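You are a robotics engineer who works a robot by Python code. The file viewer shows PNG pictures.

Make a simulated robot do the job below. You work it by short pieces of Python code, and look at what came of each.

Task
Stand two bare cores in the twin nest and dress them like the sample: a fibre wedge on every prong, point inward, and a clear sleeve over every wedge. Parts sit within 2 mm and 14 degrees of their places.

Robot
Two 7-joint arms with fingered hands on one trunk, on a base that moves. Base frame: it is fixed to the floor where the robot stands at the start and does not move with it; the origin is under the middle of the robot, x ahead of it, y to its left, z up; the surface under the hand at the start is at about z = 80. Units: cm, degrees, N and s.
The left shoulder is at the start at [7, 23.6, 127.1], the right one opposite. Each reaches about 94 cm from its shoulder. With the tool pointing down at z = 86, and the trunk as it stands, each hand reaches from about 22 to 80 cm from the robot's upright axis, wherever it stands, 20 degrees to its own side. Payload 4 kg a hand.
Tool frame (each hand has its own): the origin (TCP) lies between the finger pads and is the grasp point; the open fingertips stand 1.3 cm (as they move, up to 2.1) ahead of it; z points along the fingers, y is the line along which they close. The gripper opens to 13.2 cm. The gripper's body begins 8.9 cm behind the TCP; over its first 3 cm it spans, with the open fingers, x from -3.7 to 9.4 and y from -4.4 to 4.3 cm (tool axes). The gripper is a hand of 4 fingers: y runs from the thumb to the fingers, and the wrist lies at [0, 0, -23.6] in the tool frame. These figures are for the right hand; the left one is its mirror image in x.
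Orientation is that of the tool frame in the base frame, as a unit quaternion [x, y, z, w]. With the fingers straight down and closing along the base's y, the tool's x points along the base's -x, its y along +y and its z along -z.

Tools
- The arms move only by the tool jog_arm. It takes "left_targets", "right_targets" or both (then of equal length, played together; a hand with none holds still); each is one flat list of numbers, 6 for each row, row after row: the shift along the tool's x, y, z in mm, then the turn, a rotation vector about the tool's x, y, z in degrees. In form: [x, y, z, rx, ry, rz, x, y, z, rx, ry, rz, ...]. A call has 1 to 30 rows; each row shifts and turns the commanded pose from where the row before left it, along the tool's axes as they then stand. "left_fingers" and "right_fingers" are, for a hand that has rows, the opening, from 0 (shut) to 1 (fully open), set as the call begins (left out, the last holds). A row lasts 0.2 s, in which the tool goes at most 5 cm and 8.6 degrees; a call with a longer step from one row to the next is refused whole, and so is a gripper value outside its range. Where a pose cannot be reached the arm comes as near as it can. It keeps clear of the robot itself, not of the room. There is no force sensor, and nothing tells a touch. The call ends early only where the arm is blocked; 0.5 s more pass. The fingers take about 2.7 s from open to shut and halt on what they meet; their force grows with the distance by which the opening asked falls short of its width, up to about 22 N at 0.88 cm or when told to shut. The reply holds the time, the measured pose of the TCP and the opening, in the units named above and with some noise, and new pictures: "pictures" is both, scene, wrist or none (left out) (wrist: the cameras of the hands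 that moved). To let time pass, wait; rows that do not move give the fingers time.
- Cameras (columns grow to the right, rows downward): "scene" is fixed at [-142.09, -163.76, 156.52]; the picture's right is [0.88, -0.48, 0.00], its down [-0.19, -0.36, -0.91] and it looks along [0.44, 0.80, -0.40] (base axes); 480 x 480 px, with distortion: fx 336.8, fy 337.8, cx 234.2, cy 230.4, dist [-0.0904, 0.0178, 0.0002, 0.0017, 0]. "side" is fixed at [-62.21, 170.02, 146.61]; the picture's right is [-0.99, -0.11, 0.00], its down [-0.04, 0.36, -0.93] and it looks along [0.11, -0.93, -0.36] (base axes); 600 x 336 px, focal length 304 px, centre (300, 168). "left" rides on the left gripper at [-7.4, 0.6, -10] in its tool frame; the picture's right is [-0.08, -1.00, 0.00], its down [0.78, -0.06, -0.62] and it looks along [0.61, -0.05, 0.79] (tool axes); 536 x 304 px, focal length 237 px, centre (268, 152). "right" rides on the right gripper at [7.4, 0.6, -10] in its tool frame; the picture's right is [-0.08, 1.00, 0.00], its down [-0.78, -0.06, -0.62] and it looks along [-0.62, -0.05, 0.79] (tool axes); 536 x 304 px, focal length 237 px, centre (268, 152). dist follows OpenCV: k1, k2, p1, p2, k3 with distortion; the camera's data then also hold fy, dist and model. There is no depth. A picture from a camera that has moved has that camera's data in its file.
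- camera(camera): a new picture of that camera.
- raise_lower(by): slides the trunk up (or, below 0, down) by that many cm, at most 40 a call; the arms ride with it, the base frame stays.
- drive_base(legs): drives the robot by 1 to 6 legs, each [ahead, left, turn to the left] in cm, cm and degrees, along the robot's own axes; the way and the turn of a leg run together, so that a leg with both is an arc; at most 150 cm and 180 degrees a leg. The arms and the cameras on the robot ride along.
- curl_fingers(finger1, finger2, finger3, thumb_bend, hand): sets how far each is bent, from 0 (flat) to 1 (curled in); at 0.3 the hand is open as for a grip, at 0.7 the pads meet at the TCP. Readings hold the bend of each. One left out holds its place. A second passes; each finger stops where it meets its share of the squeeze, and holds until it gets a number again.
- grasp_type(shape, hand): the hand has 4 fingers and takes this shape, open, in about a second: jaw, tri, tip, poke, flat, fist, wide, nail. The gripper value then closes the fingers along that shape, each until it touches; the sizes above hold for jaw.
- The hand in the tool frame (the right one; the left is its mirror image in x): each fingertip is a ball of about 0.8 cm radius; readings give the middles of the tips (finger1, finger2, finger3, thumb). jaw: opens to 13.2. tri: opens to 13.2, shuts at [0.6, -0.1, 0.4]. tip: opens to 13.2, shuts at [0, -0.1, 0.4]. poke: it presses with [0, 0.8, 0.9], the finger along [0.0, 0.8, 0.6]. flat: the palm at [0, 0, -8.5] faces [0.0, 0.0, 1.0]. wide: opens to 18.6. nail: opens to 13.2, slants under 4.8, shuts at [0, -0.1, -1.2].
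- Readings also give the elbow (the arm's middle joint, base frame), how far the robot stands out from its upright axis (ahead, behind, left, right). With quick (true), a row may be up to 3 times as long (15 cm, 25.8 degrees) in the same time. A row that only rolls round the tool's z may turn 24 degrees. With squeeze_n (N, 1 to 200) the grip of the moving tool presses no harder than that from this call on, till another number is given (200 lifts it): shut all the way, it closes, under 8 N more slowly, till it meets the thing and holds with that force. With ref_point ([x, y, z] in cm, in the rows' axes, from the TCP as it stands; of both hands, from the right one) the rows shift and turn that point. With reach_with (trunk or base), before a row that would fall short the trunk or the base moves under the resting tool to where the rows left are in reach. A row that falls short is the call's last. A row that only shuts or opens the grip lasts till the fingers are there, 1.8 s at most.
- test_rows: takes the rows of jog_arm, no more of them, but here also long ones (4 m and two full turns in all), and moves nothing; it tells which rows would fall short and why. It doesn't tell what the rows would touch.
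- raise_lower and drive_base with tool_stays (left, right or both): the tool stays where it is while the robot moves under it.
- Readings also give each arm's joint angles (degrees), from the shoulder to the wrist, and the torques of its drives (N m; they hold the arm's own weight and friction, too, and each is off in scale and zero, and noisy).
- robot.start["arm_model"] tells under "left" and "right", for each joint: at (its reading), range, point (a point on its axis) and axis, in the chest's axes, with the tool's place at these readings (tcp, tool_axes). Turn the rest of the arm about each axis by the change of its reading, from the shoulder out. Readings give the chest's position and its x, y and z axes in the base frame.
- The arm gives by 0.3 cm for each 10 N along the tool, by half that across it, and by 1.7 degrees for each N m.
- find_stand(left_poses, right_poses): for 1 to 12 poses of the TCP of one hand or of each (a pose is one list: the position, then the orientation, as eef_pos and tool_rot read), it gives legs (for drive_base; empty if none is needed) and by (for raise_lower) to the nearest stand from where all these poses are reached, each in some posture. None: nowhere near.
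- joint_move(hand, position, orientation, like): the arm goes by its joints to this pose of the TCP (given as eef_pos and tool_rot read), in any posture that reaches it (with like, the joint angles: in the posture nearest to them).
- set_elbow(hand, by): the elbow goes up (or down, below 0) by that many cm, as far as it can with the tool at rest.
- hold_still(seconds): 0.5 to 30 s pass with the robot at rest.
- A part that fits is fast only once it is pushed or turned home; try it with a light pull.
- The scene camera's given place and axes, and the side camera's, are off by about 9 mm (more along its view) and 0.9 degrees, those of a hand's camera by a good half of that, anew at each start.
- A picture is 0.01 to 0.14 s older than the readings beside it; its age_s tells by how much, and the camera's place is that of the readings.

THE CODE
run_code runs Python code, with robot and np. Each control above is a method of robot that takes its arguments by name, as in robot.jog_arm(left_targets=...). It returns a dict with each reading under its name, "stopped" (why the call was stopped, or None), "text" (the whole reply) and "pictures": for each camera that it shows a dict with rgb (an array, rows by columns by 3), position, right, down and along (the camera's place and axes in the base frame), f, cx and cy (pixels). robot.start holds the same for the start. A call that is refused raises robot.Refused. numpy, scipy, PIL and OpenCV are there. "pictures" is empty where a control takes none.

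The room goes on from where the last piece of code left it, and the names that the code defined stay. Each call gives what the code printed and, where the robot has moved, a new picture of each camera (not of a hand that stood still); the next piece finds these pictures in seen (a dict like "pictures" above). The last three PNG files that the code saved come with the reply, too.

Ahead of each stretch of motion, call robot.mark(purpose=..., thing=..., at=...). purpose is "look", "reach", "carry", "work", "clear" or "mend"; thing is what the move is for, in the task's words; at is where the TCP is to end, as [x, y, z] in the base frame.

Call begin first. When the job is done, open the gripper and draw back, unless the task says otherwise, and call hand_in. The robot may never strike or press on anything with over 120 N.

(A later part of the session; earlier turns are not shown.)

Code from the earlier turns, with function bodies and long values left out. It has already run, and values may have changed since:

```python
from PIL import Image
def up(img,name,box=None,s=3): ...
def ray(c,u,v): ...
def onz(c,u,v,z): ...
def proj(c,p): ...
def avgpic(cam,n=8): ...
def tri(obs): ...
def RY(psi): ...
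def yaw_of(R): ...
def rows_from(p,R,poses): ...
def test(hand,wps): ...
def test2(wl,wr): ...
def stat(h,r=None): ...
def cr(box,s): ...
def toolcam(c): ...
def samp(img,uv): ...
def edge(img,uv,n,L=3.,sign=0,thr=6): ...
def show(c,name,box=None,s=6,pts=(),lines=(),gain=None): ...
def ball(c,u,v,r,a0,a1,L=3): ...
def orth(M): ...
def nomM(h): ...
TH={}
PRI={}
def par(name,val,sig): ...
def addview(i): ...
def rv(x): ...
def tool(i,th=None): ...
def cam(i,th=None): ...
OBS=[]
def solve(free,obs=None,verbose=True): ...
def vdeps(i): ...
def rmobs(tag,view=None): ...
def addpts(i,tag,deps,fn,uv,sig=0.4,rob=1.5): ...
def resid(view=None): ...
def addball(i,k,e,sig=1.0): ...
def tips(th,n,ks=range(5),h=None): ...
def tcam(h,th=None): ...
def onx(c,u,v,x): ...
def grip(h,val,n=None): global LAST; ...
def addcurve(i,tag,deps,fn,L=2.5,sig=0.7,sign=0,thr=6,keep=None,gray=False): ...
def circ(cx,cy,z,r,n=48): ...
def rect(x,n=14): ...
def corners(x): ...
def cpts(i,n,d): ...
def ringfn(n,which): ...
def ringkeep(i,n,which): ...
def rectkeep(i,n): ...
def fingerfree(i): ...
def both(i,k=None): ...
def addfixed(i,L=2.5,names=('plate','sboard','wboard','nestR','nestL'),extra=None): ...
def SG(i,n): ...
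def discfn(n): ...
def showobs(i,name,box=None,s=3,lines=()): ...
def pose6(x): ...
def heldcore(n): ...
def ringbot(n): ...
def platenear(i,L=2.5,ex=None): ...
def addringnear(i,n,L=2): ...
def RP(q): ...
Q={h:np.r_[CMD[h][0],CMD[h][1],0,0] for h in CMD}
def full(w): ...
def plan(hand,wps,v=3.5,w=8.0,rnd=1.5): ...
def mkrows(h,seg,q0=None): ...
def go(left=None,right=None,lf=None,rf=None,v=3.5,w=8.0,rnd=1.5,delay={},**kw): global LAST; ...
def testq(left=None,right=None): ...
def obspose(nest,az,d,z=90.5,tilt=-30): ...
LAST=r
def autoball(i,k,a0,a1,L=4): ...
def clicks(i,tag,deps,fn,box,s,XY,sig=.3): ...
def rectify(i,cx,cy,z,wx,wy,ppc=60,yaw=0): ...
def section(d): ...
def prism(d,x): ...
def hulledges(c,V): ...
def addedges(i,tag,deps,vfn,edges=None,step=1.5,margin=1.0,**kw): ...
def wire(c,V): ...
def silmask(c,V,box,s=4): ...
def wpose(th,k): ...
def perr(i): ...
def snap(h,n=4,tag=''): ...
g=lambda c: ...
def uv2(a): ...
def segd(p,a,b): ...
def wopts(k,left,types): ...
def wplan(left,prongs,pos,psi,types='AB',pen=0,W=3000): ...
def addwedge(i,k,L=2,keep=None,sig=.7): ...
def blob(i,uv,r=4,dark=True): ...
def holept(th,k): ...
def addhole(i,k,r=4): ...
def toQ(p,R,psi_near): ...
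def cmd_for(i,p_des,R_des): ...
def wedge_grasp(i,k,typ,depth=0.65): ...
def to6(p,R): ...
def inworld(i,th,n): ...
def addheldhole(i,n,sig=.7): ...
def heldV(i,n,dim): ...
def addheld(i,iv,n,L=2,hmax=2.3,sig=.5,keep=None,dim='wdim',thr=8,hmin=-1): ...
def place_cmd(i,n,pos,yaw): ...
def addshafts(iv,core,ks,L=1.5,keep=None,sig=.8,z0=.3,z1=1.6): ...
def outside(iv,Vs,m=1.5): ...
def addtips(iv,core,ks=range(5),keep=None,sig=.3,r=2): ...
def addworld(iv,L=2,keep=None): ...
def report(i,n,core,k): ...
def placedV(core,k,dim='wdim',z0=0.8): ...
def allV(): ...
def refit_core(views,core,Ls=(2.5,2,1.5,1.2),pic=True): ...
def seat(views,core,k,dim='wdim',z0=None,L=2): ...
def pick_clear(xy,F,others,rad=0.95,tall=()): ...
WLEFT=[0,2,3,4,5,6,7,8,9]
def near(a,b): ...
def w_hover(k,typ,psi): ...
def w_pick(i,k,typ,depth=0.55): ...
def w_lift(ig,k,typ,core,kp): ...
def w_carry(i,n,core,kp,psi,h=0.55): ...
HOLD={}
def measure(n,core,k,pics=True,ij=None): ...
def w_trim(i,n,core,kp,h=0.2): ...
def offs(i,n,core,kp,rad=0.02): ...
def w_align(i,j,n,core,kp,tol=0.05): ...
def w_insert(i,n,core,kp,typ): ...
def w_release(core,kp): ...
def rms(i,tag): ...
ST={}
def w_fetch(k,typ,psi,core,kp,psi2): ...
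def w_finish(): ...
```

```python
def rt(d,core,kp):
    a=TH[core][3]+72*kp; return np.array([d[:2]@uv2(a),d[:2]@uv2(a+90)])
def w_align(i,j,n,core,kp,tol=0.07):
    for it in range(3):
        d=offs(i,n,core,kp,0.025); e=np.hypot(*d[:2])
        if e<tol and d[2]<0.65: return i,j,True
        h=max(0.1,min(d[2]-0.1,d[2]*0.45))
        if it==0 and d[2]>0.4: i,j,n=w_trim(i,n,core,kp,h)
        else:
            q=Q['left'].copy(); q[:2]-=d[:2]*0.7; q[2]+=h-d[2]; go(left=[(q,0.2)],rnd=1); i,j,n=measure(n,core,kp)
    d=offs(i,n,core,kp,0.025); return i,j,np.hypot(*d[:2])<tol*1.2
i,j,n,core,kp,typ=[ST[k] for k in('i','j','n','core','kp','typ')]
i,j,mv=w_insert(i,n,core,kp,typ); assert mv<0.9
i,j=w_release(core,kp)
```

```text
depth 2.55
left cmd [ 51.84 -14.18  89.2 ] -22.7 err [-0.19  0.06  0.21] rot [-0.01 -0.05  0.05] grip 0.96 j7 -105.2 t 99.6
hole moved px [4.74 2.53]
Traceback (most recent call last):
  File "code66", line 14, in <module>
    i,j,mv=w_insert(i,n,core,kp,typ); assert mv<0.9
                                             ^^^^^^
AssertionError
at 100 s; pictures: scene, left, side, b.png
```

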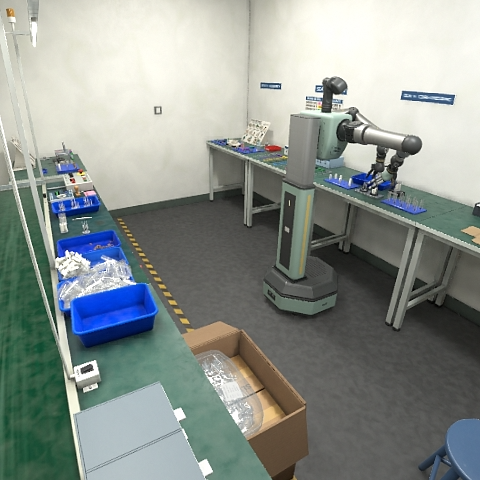

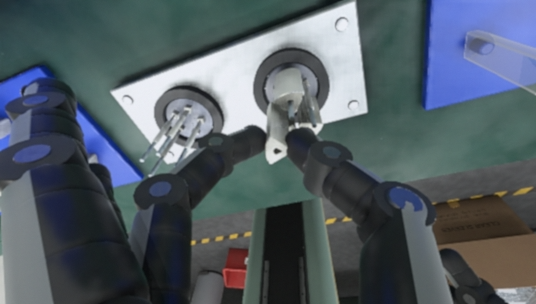

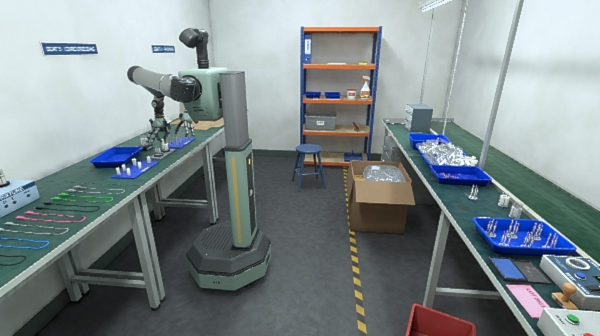

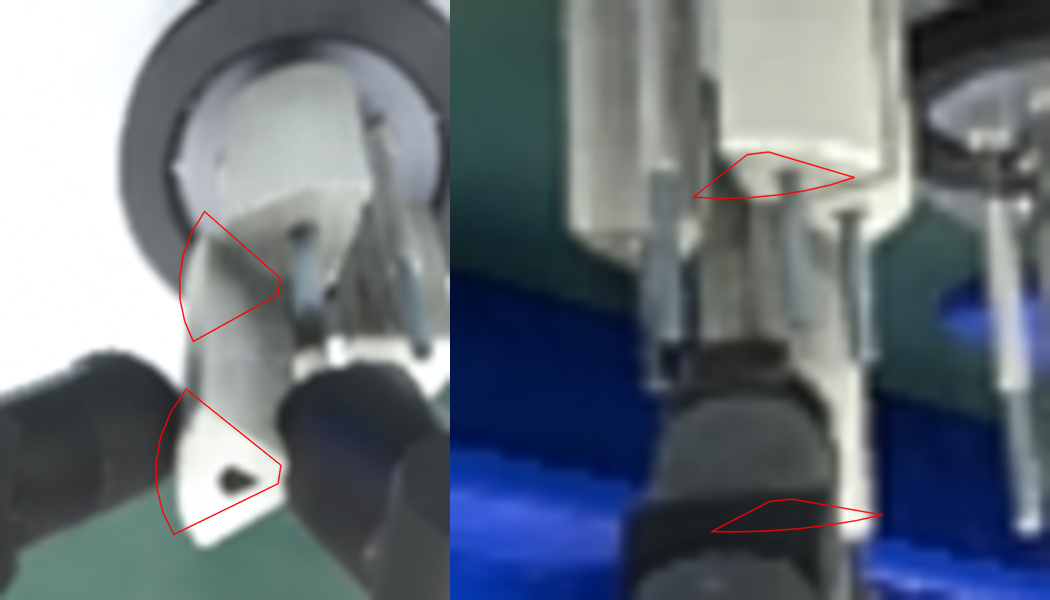

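```python
print(LAST['left_fingertips'],LAST['left_eef_pos'])
refit=[i,j]
for L in (2,1.5):
    for iv in (i,j): addworld(iv,L,outside(iv,allV()))
    solve(['v%d'%i,'v%d'%j],obs=[o for o in OBS if o['view'] in (i,j)],verbose=False)
perr(i)
a=show(cam(i),None,(250,60,330,175),9,pts=[proj(cam(i),tips(TH,'coreR'))],gain=(30,255)); b=show(cam(j),None,(245,100,305,215),9,pts=[proj(cam(j),tips(TH,'coreR'))],gain=(0,230))
b0=show(cam(78),None,(245,100,305,215),9,pts=[proj(cam(78),tips(TH,'coreR'))],gain=(0,230))
Image.fromarray(np.hstack([a,b,b0])).save('a.png')
```

```text
[[-2.27, 9.51, -0.61], [0.02, 1.14, 0.5], [2.28, 9.51, -0.55], [0.01, -1.42, 0.25]] [51.65, -14.12, 89.41]
79 left cmd [-0.15 -0.04  0.26] read [ 0.04 -0.1   0.06] campl [ 0.15 -0.02 -0.  ] rot [ 0.01 -0.02  0.05]
at 100 s; pictures: a.png
```

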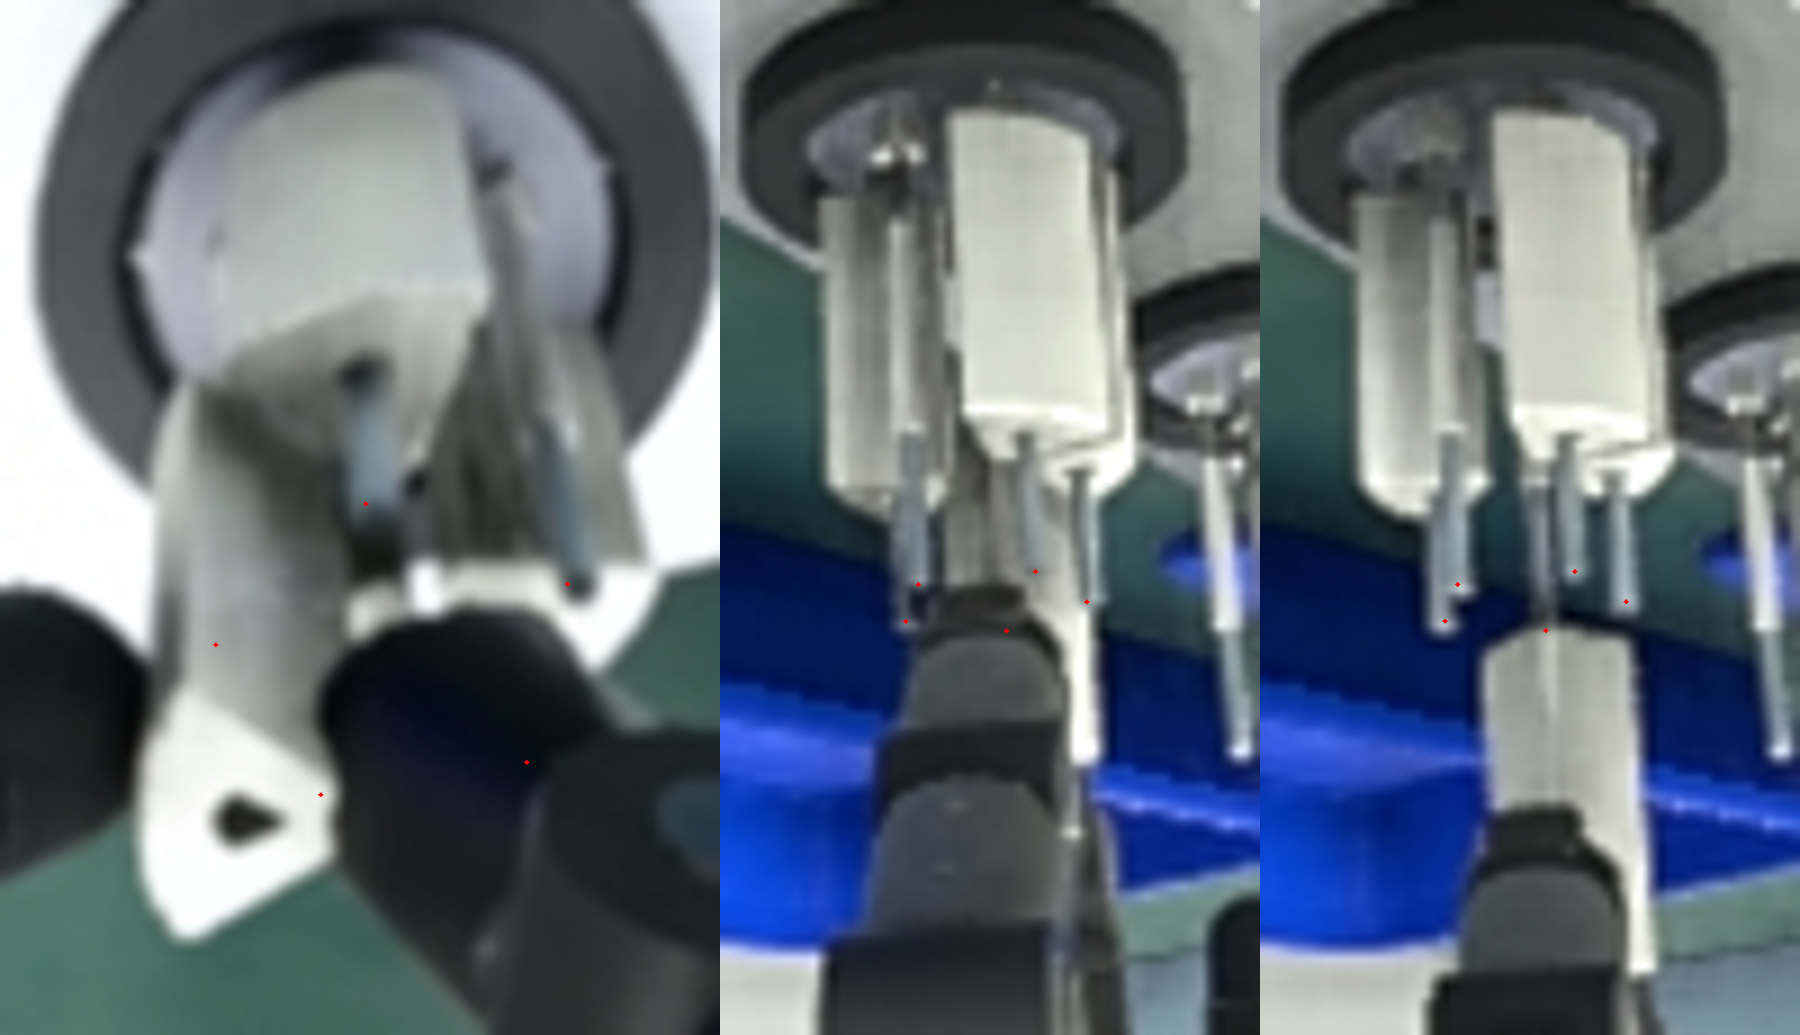

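```python
d=offs(i,n,core,kp,0); print(d,rt(d,core,kp))
par('tmp',TH[n]+[0,0,0.4,0,0,0],np.array([.2,.3,.2,6,4,3])); par('tmps',[.9,.8,1.01],np.array([.05,.05,.01]))
def fnh(th): p,R=inworld(i,th,'tmp'); return [p+R[:,2]*th['wdim'][3]]
addpts(i,'tmph',['tmp'],fnh,[blob(i,np.array([277,151.3]),6)],sig=.4)
def fnc(th): V=heldV(i,'tmp','wdim')(th); return V
V=fnc(TH); uv=proj(cam(i),V); m=len(V)//2
kb=int(np.argmin(uv[:m,1])); kt=m+int(np.argmax(uv[m:,1])); kt2=m+int(np.argmin(uv[m:,1]))
addpts(i,'tmpc',['tmp','tmps'],lambda th:fnc(th)[[kb,kt,kt2]],[cr((250,60),9)(*p) for p in [(192,372),(183,948),(190,688)]],sig=.6)
kr=m+int(np.argmax(proj(cam(j),V)[m:,0])); addpts(j,'tmpr',['tmp','tmps'],lambda th:fnc(th)[[kr]],[cr((245,100),9)(1100-720,758)],sig=.5)
solve(['tmp','tmps'],obs=[o for o in OBS if o['tag'].startswith('tmp')]); report(i,'tmp',core,kp); print(rt(offs(i,'tmp',core,kp,0),core,kp))
for t in('tmph','tmpc','tmpr'): rmobs(t)
```

```text
[-0.04  0.04 -2.48] [0.02 0.05]
tmp [-0.194, -0.247, -3.858, 94.044, -1.074, 1.234] +- [0.05 0.05 0.04 1.3  0.72 0.66]
tmps [0.901, 0.839, 1.004] +- [0.05 0.04 0.01]
part-tip [-0.21, 0.003, -2.307] yaw err 4.0 tilt [2.49 0.75] | in hand [-0.19 -0.25 -3.86 94.04 -1.07  1.23] [0.9  0.84 1.  ] core [51.236, -15.24, 81.576, 67.481]
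[-0.08  0.2 ]
at 100 s; pictures: none, as the robot has not moved
```

```python
i,j=w_release(core,kp)
```

```text
left cmd [ 51.84 -14.18  89.45] -22.7 err [-0.1  -0.01  0.08] rot [0.01 0.06 0.06] grip 2.25 j7 -105.3 t 102.7
coreR [51.218, -15.238, 81.574, 68.637] {(81, 'shcoreR'): (36, 0.54), (82, 'shcoreR'): (29, 0.3), (82, 'tipscoreR'): (4, 0.62)}
seat coreR 0 [ 0.08  0.02  0.72  1.84  0.36 -1.08] [0.03 0.02 0.03 1.84 0.51 0.55]
at 103 s; pictures: scene, left, side, c.png
```

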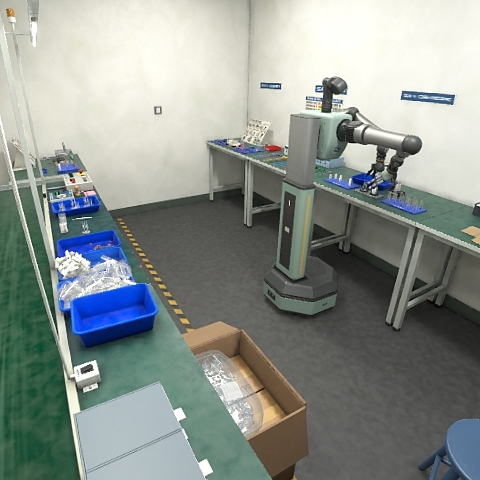

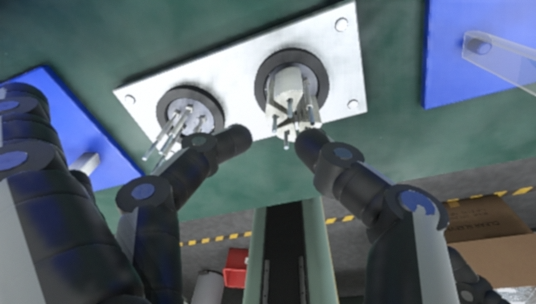

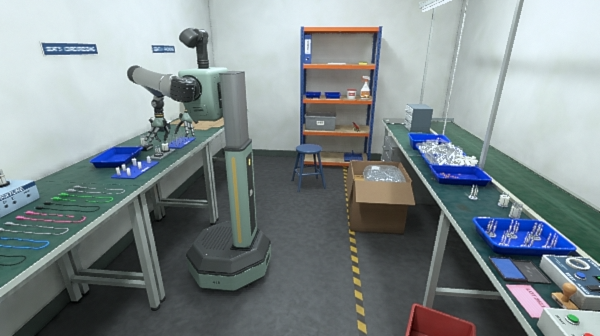

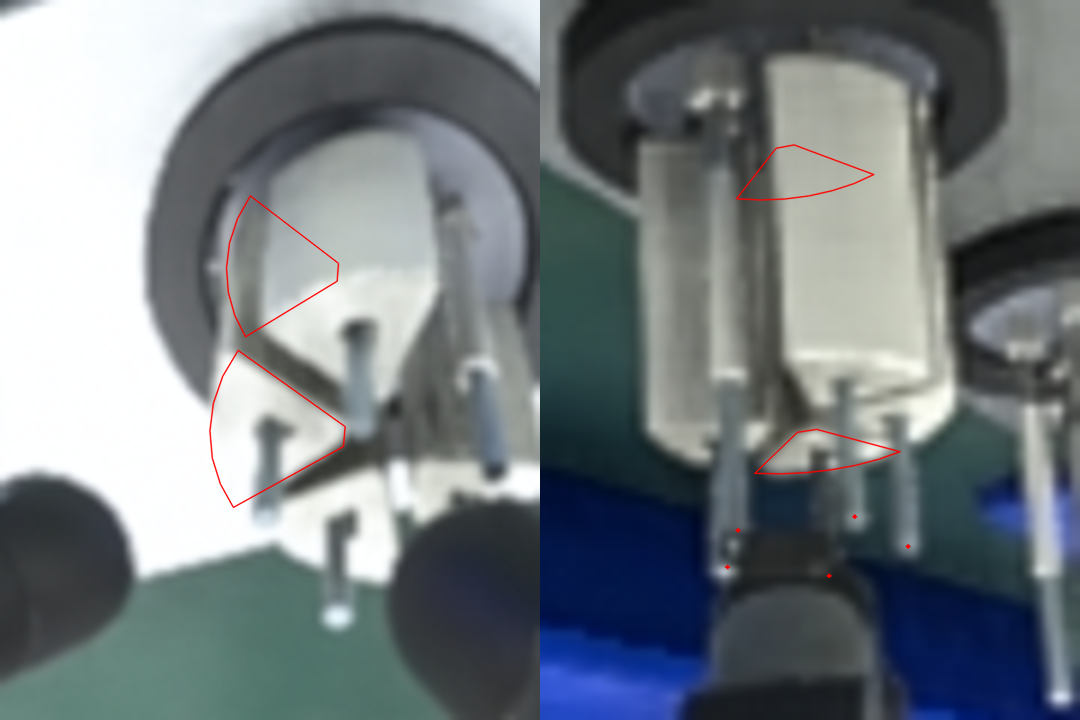

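```python
i,j,n=w_fetch(6,'B',-29,'coreR',3,14)
```

```text
left cmd [55.65 12.07 86.9 ] -29.0 err [-0.18 -0.    0.25] rot [0.1  0.29 0.17] grip 2.25 j7 -125.6 t 105.5
w 6 [ 55.53  11.99 245.46] [('wboard', 21, 0.46), ('w6', 64, 0.67), ('hole6', 1, 1.41)]
83 left cmd [-0.22 -0.05  0.13] read [-0.04 -0.05 -0.12] campl [ 0.07 -0.05 -0.12] rot [0.08 0.24 0.21]
Traceback (most recent call last):
  File "code70", line 2, in <module>
    i,j,n=w_fetch(6,'B',-29,'coreR',3,14)
          ~~~~~~~^^^^^^^^^^^^^^^^^^^^^^^^
  File "code62", line 7, in w_fetch
    ih=w_hover(k,typ,psi); m,e=rms(ih,'w%d'%k); assert m>50 and e<0.4,(m,e)
                                                       ^^^^^^^^^^^^^^
AssertionError: (64, 0.6718290900527598)
at 106 s; pictures: scene, left, side, a.png
```

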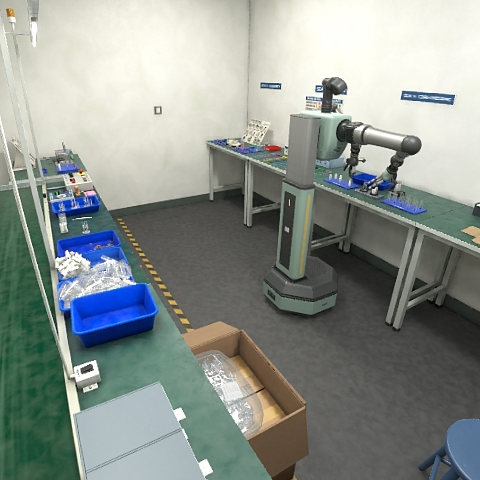

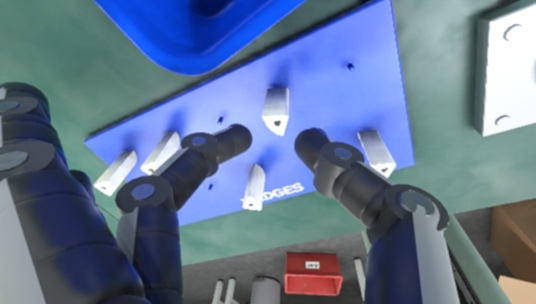

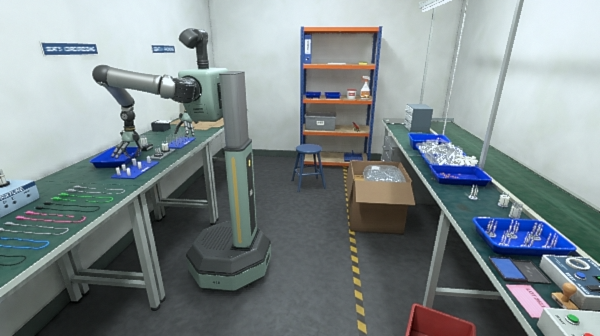

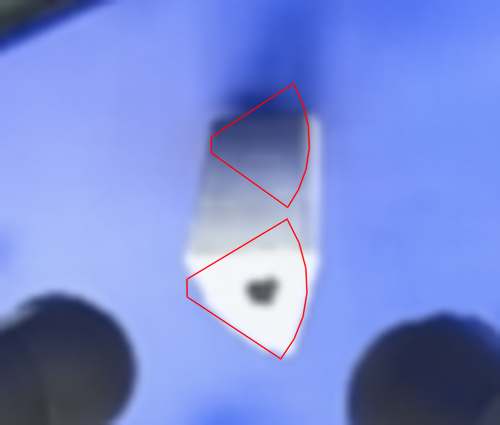

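```python
def wsearch(k,views):
    x0=TH['w%d'%k].copy(); res=[]
    for a in range(0,360,15):
        TH['w%d'%k][:]=[x0[0],x0[1],a]; PRI['w%d'%k]=(TH['w%d'%k].copy(),np.array([.06,.06,20]))
        for L in (3,1.5):
            for iv in views: addwedge(iv,k,L)
            ob=[o for o in OBS if o['tag']=='w%d'%k and o['view'] in views]
            solve(['w%d'%k],obs=ob,verbose=False)
        r=np.concatenate([o['fn'](TH,cam(o['view'])) for o in ob]); res.append((int((np.abs(r)<.35).sum()),round(TH['w%d'%k][2]%360,1),TH['w%d'%k].copy()))
    res.sort(key=lambda t:-t[0]); out=[]
    for t in res:
        if all(abs((t[1]-u[1]+180)%360-180)>20 for u in out): out.append(t)
    TH['w%d'%k][:]=out[0][2]; TH['w%d'%k][2]%=360; PRI['w%d'%k]=(TH['w%d'%k].copy(),np.array([.06,.06,8])); print(k,'was',x0,[t[:2] for t in out[:3]])
ih=83
for k,vs in ((6,[83]),(0,[21,83]),(2,[21]),(4,[40]),(8,[53]),(9,[40,53])): wsearch(k,vs)
for iv in (12,66): 
    pass
a=show(cam(83),None,(225,65,325,150),5,lines=[wire(cam(83),prism(TH['wdim'],wpose(TH,6)))[:2]]); b=show(cam(21),None,(310,95,410,180),5,lines=[wire(cam(21),prism(TH['wdim'],wpose(TH,6)))[:2]])
c_=show(cam(53),None,(60,20,260,105),5,lines=[sum([wire(cam(53),prism(TH['wdim'],wpose(TH,k)))[:2] for k in(8,9)],[])])
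Image.fromarray(np.vstack([np.hstack([a,b]),c_])).save('a.png')
```

```text
6 was [ 55.53  11.99 245.46] [(56, np.float64(108.0)), (43, np.float64(3.0)), (40, np.float64(237.0))]
0 was [ 49.56   6.83 110.7 ] [(63, np.float64(330.1)), (62, np.float64(113.2)), (50, np.float64(178.4))]
2 was [ 49.38  16.8  277.19] [(79, np.float64(277.1)), (29, np.float64(167.6)), (26, np.float64(146.1))]
4 was [49.19 26.84 21.35] [(79, np.float64(20.6)), (27, np.float64(149.8)), (24, np.float64(128.6))]
8 was [ 55.26  21.93 240.76] [(63, np.float64(237.5)), (35, np.float64(38.0)), (32, np.float64(278.1))]
9 was [ 55.15  26.93 230.1 ] [(179, np.float64(228.7)), (86, np.float64(106.4)), (70, np.float64(70.5))]
at 106 s; pictures: a.png
```

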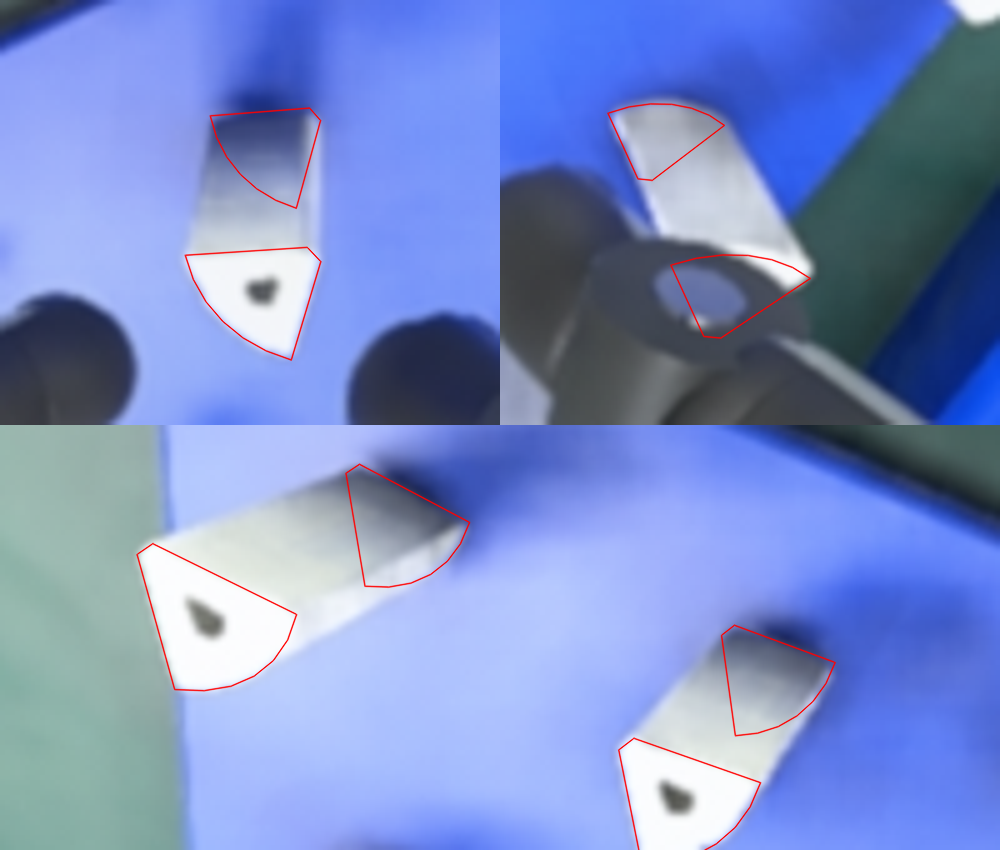

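```python
TH['w0'][:]=[49.555,6.827,111]
def w_hover(k,typ,psi):
    x=TH['w%d'%k]; psi=near(x[2]+(90 if typ=='B' else -90),psi)
    robot.mark(purpose='reach',thing='fibre wedge',at=[float(x[0]),float(x[1]),84.7])
    p=Q['left'].copy(); p[2]=90.7; t=np.array([x[0]+.17,x[1]+.05,86.9,psi,-4,0]); t1=t.copy(); t1[2]=90.2; t1[1]-=1
    go(left=[(p,1.5),t1,(t,2)] if Q['left'][1]<0 else [t],lf=0.17,v=3.3)
    i=snap('left'); PRI['w%d'%k]=(TH['w%d'%k].copy(),np.array([.06,.06,8]))
    for L in (3,2,1.5):
        addfixed(i,L=L,names=('wboard',))
        for m in WLEFT:
            uv=proj(cam(i),holept(TH,m))[0]
            if m==k or (15<uv[0]<520 and 15<uv[1]<135): addwedge(i,m,L,sig=.6 if m==k else 1.5)
        addhole(i,k,5)
        solve(['v%d'%i,'w%d'%k],obs=[o for o in OBS if o['view']==i],verbose=False)
    print('w',k,TH['w%d'%k],rms(i,'w%d'%k))
    show(cam(i),'a.png',(225,65,325,150),5,lines=[wire(cam(i),prism(TH['wdim'],wpose(TH,k)))[:2]])
    return i
i,j,n=w_fetch(8,'B',-32,'coreR',3,14)
```

```text
left cmd [55.42 21.96 86.9 ] -32.5 err [-0.3   0.18  0.16] rot [0.11 0.18 0.12] grip 2.25 j7 -142.1 t 107.0
w 8 [ 55.26  21.88 237.63] (76, 0.2775904853666002)
left cmd [55.63 21.81 84.52] -32.4 err [-0.24  0.08  0.27] rot [ 0.1   0.07 -0.28] grip 2.25 j7 -143.0 t 108.1
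left cmd [55.63 21.81 84.52] -32.4 err [-0.27  0.1   0.27] rot [ 0.1   0.07 -0.28] grip 1.28 j7 -142.9 t 109.2
[-0.02, 1.17, 0.51] [0.01, -1.62, 0.33] None
left cmd [55.63 21.81 90.5 ] -32.4 err [-0.13  0.04  0.32] rot [-0.05 -0.01 -0.28] grip 1.28 j7 -141.2 t 110.8
expected [ -0.14  -0.36  -4.02 -89.83  -4.03   0.09] in hand [ -0.26  -0.37  -4.   -92.26  -3.66   0.04] [0.94 0.89 1.01] [('h8_', 40, 0.12), ('h8_hole', 1, 0.22)]
left cmd [ 51.82 -16.09  92.27] 17.0 err [-0.3  -0.05  0.04] rot [0.14 0.17 0.01] grip 1.28 j7 -71.3 t 114.1
part-tip [0.029, 0.041, 0.656] yaw err -0.4 tilt [-0.04  0.18] | in hand [ -0.19  -0.36  -3.87 -92.46  -3.8    0.17] [0.93 0.9  1.01] core [51.209, -15.247, 81.575, 68.956]
hole moved px [-0.16 -0.17]
{(86, 'h8_'): (40, 0.12), (86, 'h8_hole'): (1, 0.34), (88, 'tipscoreR'): (3, 0.15), (87, 'shcoreR'): (35, 0.54), (88, 'shcoreR'): (38, 0.37), (88, 'h8_'): (43, 0.24)}
at 114 s; pictures: scene, left, side, b.png, a.png
```

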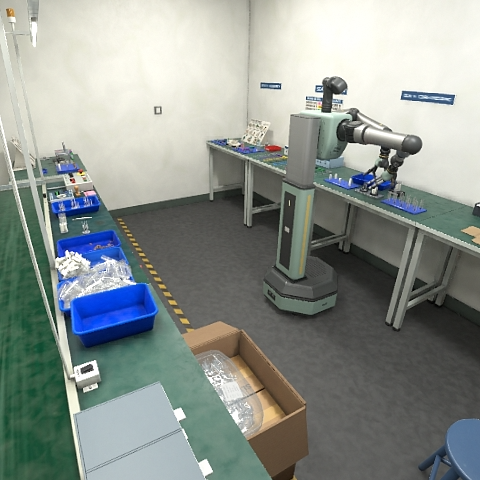

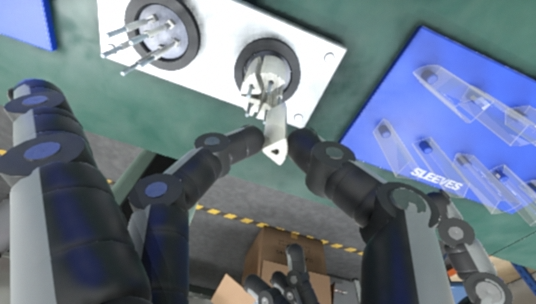

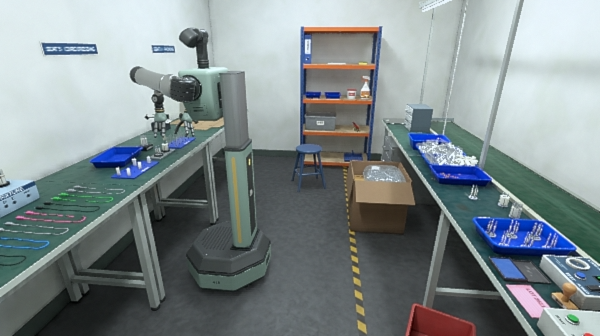

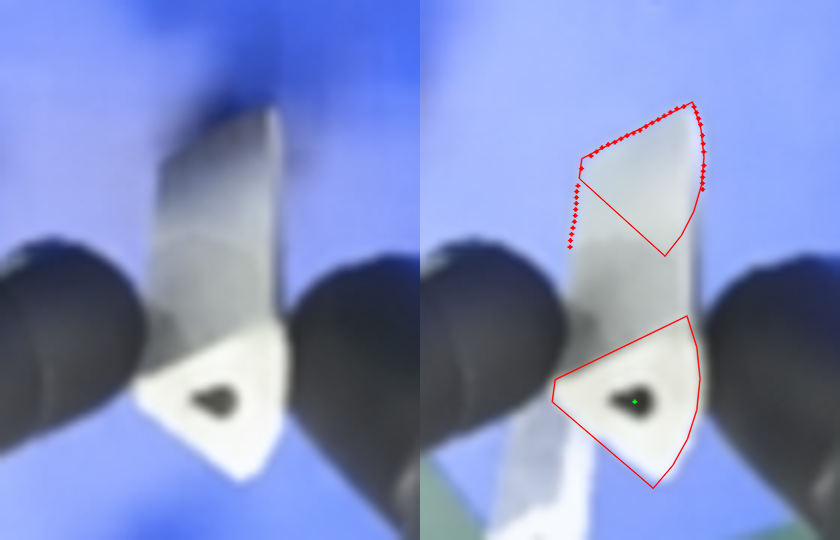

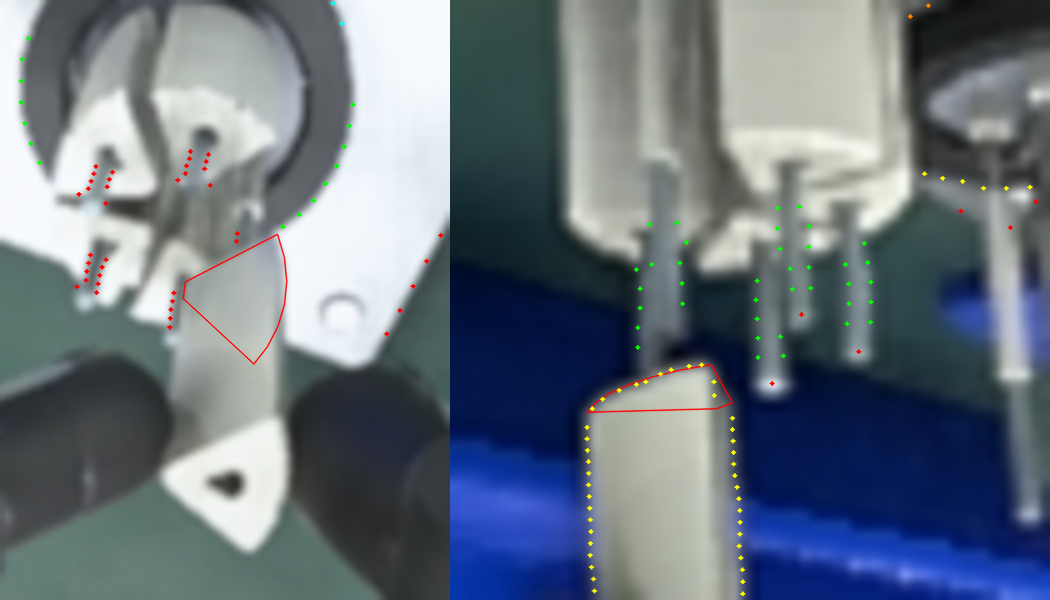

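```python
def w_finish():
    i,j,n,core,kp,typ=[ST[k] for k in('i','j','n','core','kp','typ')]
    i,j,ok=w_align(i,j,n,core,kp,0.06); ST.update(i=i,j=j); assert ok
    i,j,mv=w_insert(i,n,core,kp,typ); assert mv<2.0,mv
    return w_release(core,kp)
i,j=w_finish()
```

```text
trim [-0.04 -0.06 -0.36  0.4   0.01 -0.18]
left cmd [ 51.78 -16.16  91.91] 17.4 err [-0.19 -0.02  0.25] rot [0.1  0.33 0.08] grip 1.28 j7 -70.8 t 115.0
part-tip [-0.029, 0.034, 0.302] yaw err 0.1 tilt [-0.1   0.23] | in hand [ -0.18  -0.36  -3.86 -92.11  -3.85   0.32] [0.93 0.89 1.01] core [51.218, -15.252, 81.58, 69.287]
hole moved px [-0.14 -0.17]
{(86, 'h8_'): (40, 0.13), (86, 'h8_hole'): (1, 0.33), (88, 'h8_'): (43, 0.24), (90, 'tipscoreR'): (3, 0.16), (89, 'shcoreR'): (31, 0.55), (90, 'shcoreR'): (33, 0.4), (90, 'h8_'): (42, 0.19)}
left cmd [ 51.81 -16.2   91.75] 17.4 err [-0.02 -0.1   0.25] rot [0.1  0.33 0.08] grip 1.28 j7 -71.0 t 115.7
part-tip [0.041, -0.067, 0.146] yaw err 0.8 tilt [-0.15  0.19] | in hand [ -0.18  -0.37  -3.86 -91.76  -3.92   0.25] [0.94 0.88 1.01] core [51.211, -15.262, 81.581, 68.933]
hole moved px [-0.15 -0.17]
{(86, 'h8_'): (40, 0.14), (86, 'h8_hole'): (1, 0.36), (88, 'h8_'): (43, 0.23), (90, 'h8_'): (42, 0.19), (92, 'tipscoreR'): (3, 0.22), (91, 'shcoreR'): (31, 0.49), (92, 'shcoreR'): (35, 0.43), (92, 'h8_'): (43, 0.18)}
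depth 2.5451449128724533
left cmd [ 51.78 -16.16  89.05] 17.4 err [-0.19 -0.1   0.01] rot [0.1  0.33 0.08] grip 1.28 j7 -71.2 t 118.1
hole moved px [-0.17 -0.16]
left cmd [ 51.78 -16.16  89.3 ] 17.4 err [-0.37  0.08 -0.01] rot [0.1  0.33 0.08] grip 2.26 j7 -71.0 t 121.2
coreR [51.217, -15.245, 81.58, 68.164] {(95, 'shcoreR'): (34, 0.54), (96, 'shcoreR'): (38, 0.36), (96, 'tipscoreR'): (5, 0.25)}
seat coreR 3 [ 0.08 -0.03  0.8  -2.26 -1.6   1.21] [0.03 0.03 0.03 1.63 0.51 0.6 ]
at 121 s; pictures: scene, left, side, a.png, b.png, c.png
```

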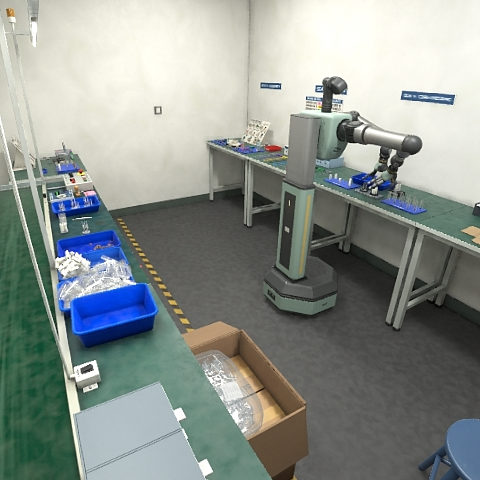

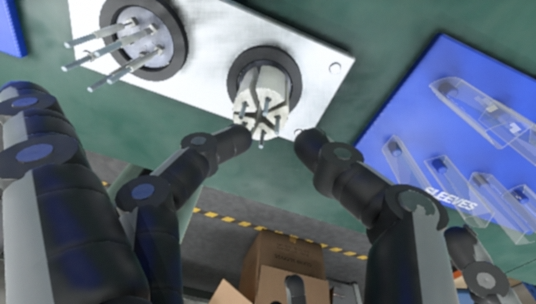

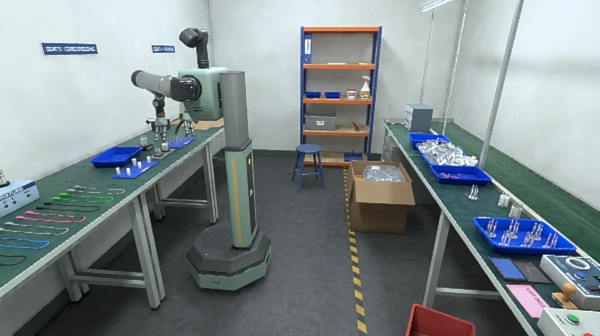

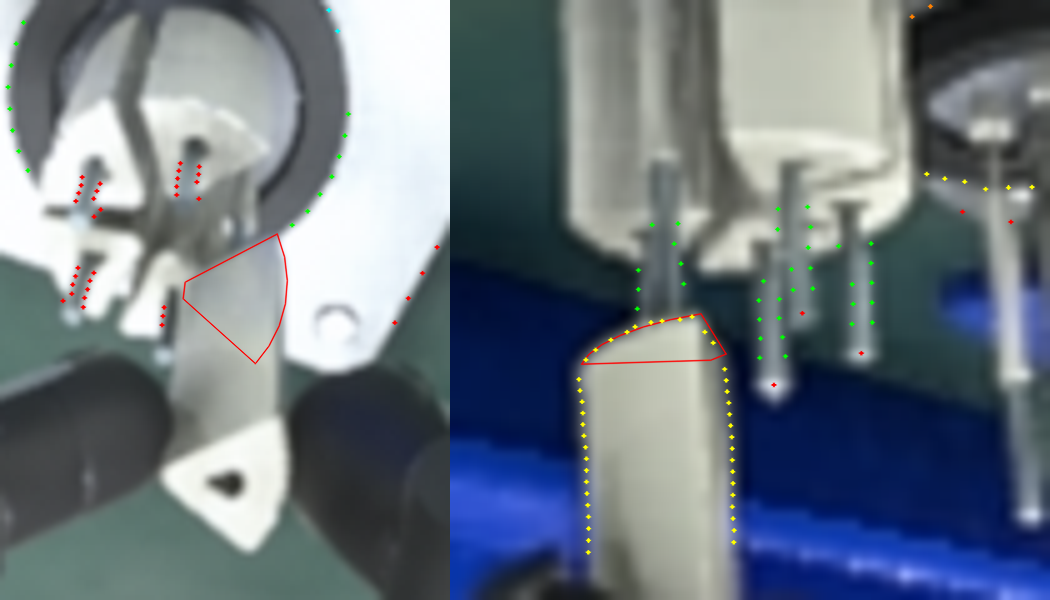

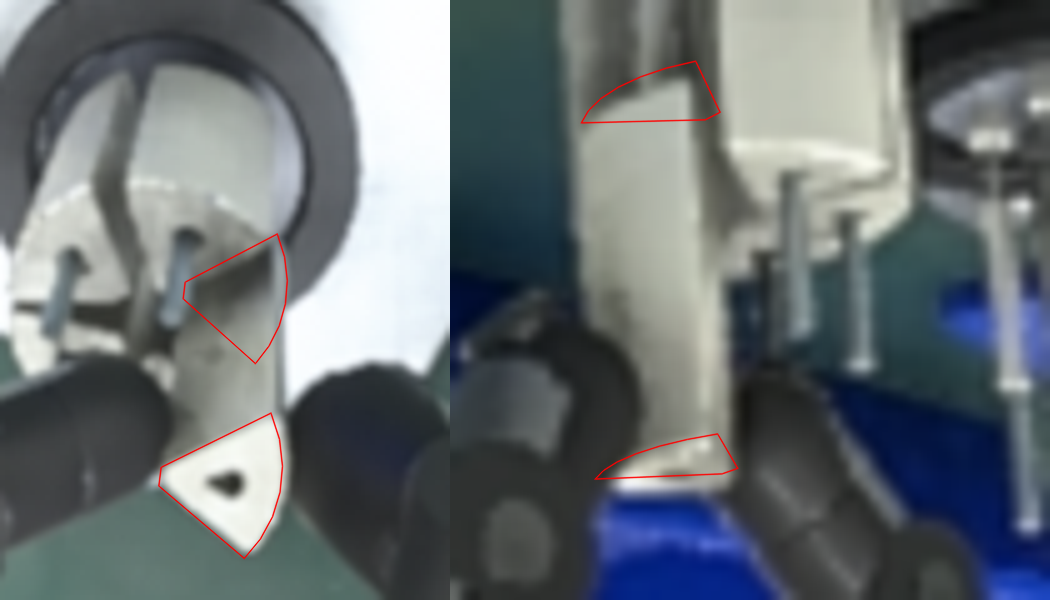

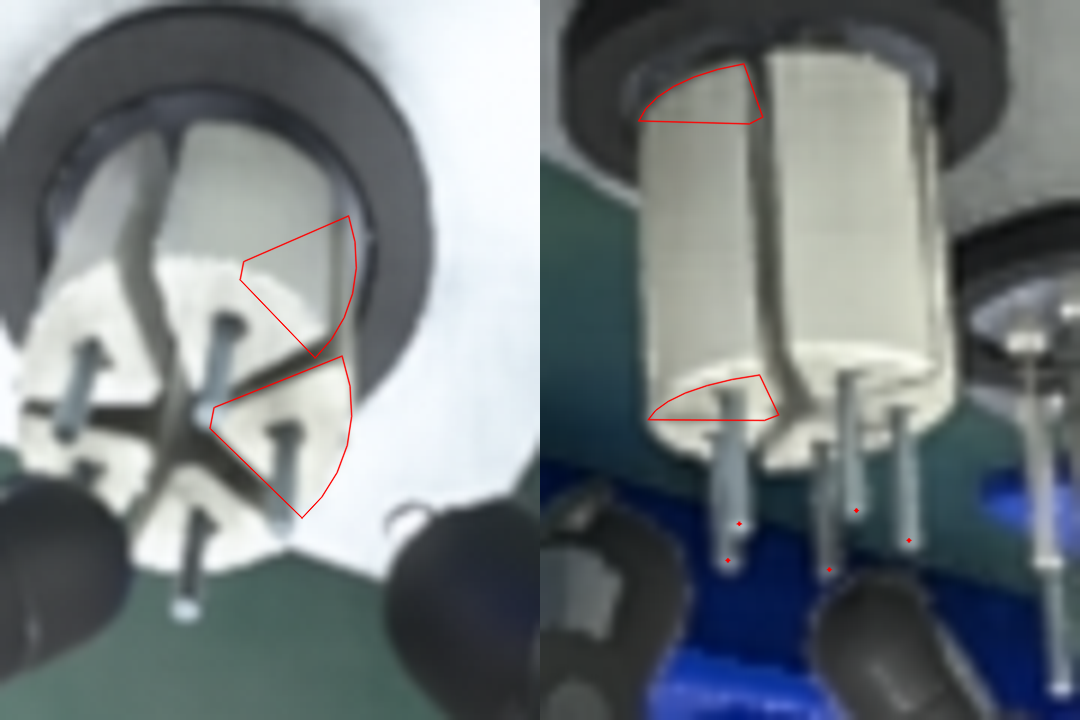

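```python
oL=obspose('nestL',60,13)
print(testq(right=[Q['right']]+[oL]*5,left=[[52,0,92,0],[55,27,87,-41],[51,-6,89,-12],[51,-6,89,-50],[51,-6,89,60],[51,-6,89,100]]))
_go=go
def go_with(right,delay):
    def g(left=None,**kw):
        globals()['go']=_go
        return _go(left=left,right=right,delay=delay,**kw)
    globals()['go']=g
go_with([(oL,1.6)],{'right':4})
ih=w_hover(9,'B',-41); m,e=rms(ih,'w9'); assert m>50 and e<0.4
j=snap('right'); addworld(j,3,outside(j,allV())); solve(['v%d'%j],obs=[o for o in OBS if o['view']==j],verbose=False)
refit_core((j,),'coreL')
m=proj(cam(j),tips(TH,'coreL').mean(0))[0].astype(int); showobs(j,'b.png',(m[0]-110,m[1]-80,m[0]+70,m[1]+50),7)
```

```text
every row is in reach
left cmd [55.32 26.98 86.9 ] -41.3 err [-0.21 -0.01  0.09] rot [ 0.09  0.13 -0.09] grip 2.36 j7 -158.1 t 125.7
right cmd [ 44.57 -17.44  90.5 ] 60.0 err [-0.14 -0.08  0.  ] rot [0.15 0.09 0.08] grip 10.47 j7 -6.3 t 125.7
w 9 [ 55.16  26.93 228.96] (76, 0.3185011195322544)
coreL [51.123, -6.135, 81.563, 41.612] {(98, 'shcoreL'): (44, 0.32), (98, 'tipscoreL'): (5, 0.14)}
at 126 s; pictures: scene, right, left, side, a.png, b.png
```

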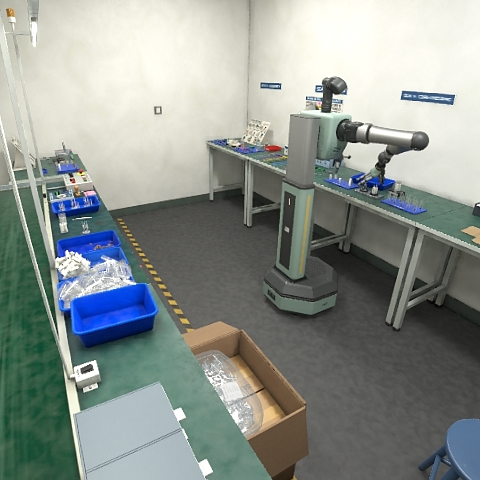

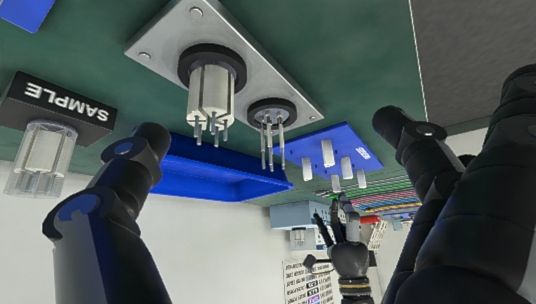

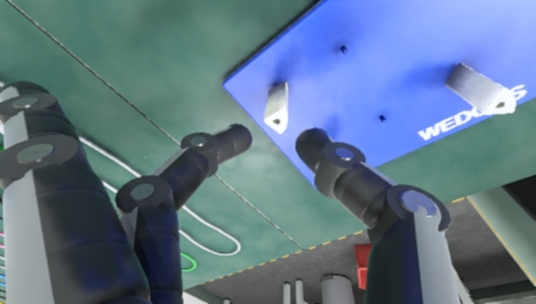

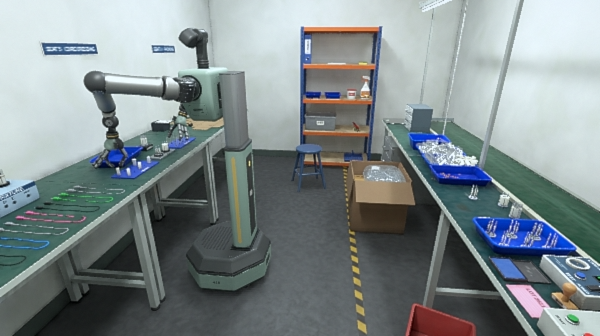

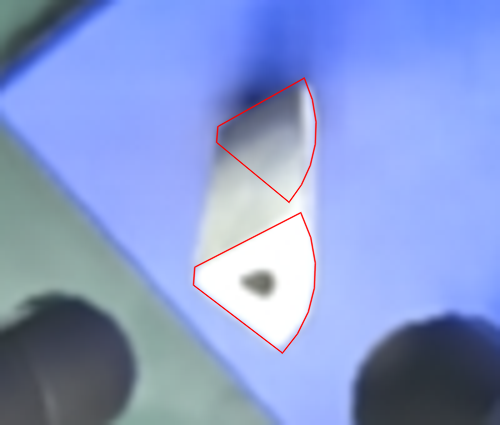

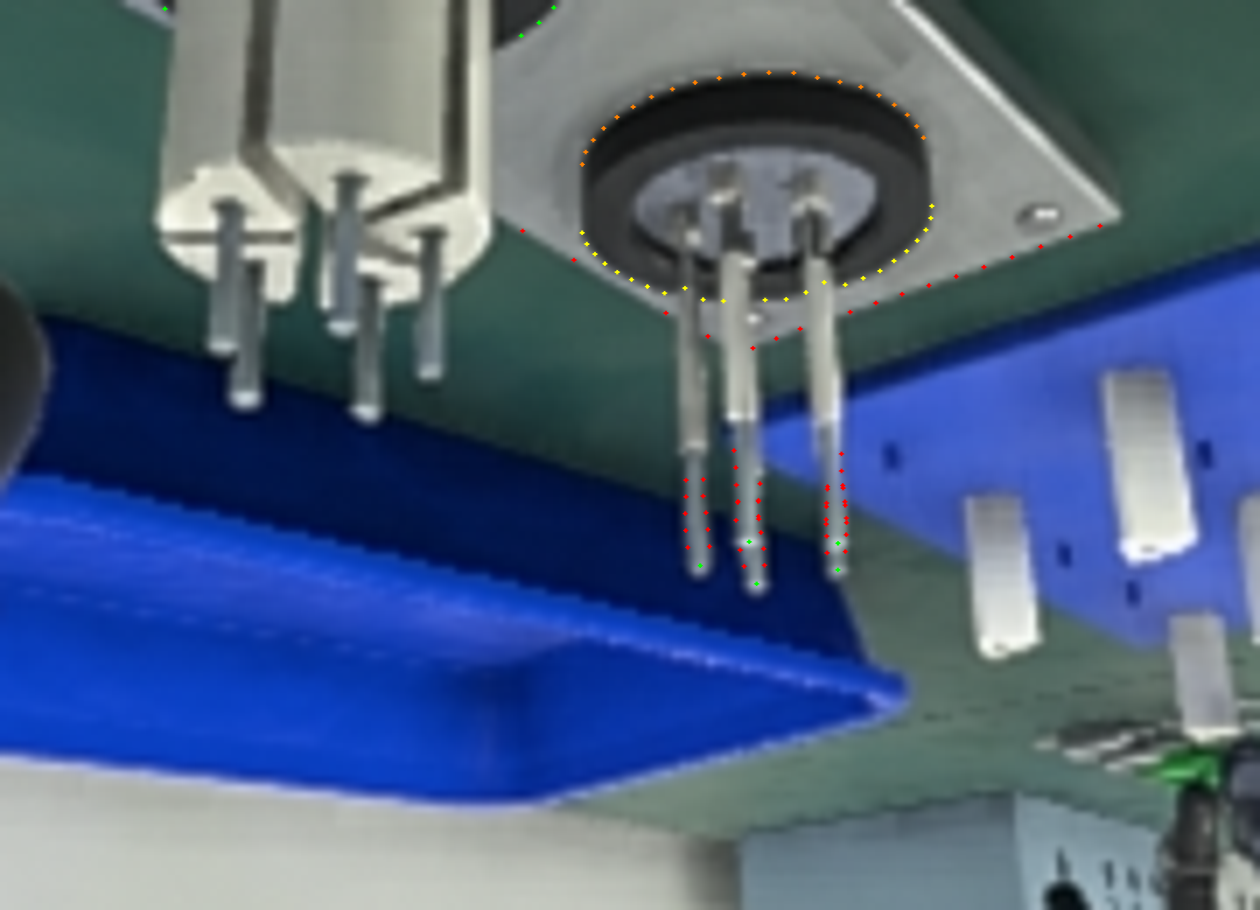

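```python
def w_fetch2(ih,k,typ,core,kp,psi2):
    ig=w_pick(ih,k,typ); i,n=w_lift(ig,k,typ,core,kp); m,e=rms(i,n); assert m>30 and e<0.35,(m,e)
    HOLD['view']=i; ST.update(typ=typ,core=core,kp=kp,n=n,i=i)
    i,j,n=w_carry(i,n,core,kp,psi2); ST.update(i=i,j=j)
    return i,j,n
i,j,n=w_fetch2(ih,9,'B','coreL',3,-12)
```

```text
left cmd [55.52 26.86 84.58] -40.9 err [-0.1  -0.1   0.21] rot [0.09 0.06 0.06] grip 2.36 j7 -158.4 t 126.7
left cmd [55.52 26.86 84.58] -40.9 err [-0.09 -0.11  0.24] rot [-0.02  0.1   0.05] grip 1.15 j7 -158.4 t 127.9
[0.01, 1.21, 0.52] [-0.04, -1.59, 0.42] None
left cmd [55.52 26.86 90.5 ] -40.9 err [-0.24  0.03  0.4 ] rot [-0.17  0.04 -0.06] grip 1.0 j7 -156.6 t 129.5
expected [ -0.26  -0.33  -4.04 -90.13  -3.94   0.06] in hand [ -0.23  -0.37  -4.05 -93.61  -3.89   0.36] [0.93 0.83 1.01] [('h9_', 48, 0.49), ('h9_hole', 1, 0.78)]
Traceback (most recent call last):
  File "code75", line 7, in <module>
    i,j,n=w_fetch2(ih,9,'B','coreL',3,-12)
          ~~~~~~~~^^^^^^^^^^^^^^^^^^^^^^^^
  File "code75", line 3, in w_fetch2
    ig=w_pick(ih,k,typ); i,n=w_lift(ig,k,typ,core,kp); m,e=rms(i,n); assert m>30 and e<0.35,(m,e)
                                                                            ^^^^^^^^^^^^^^^
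AssertionError: (48, 0.48842271123500175)
at 130 s; pictures: scene, left, side, b.png
```

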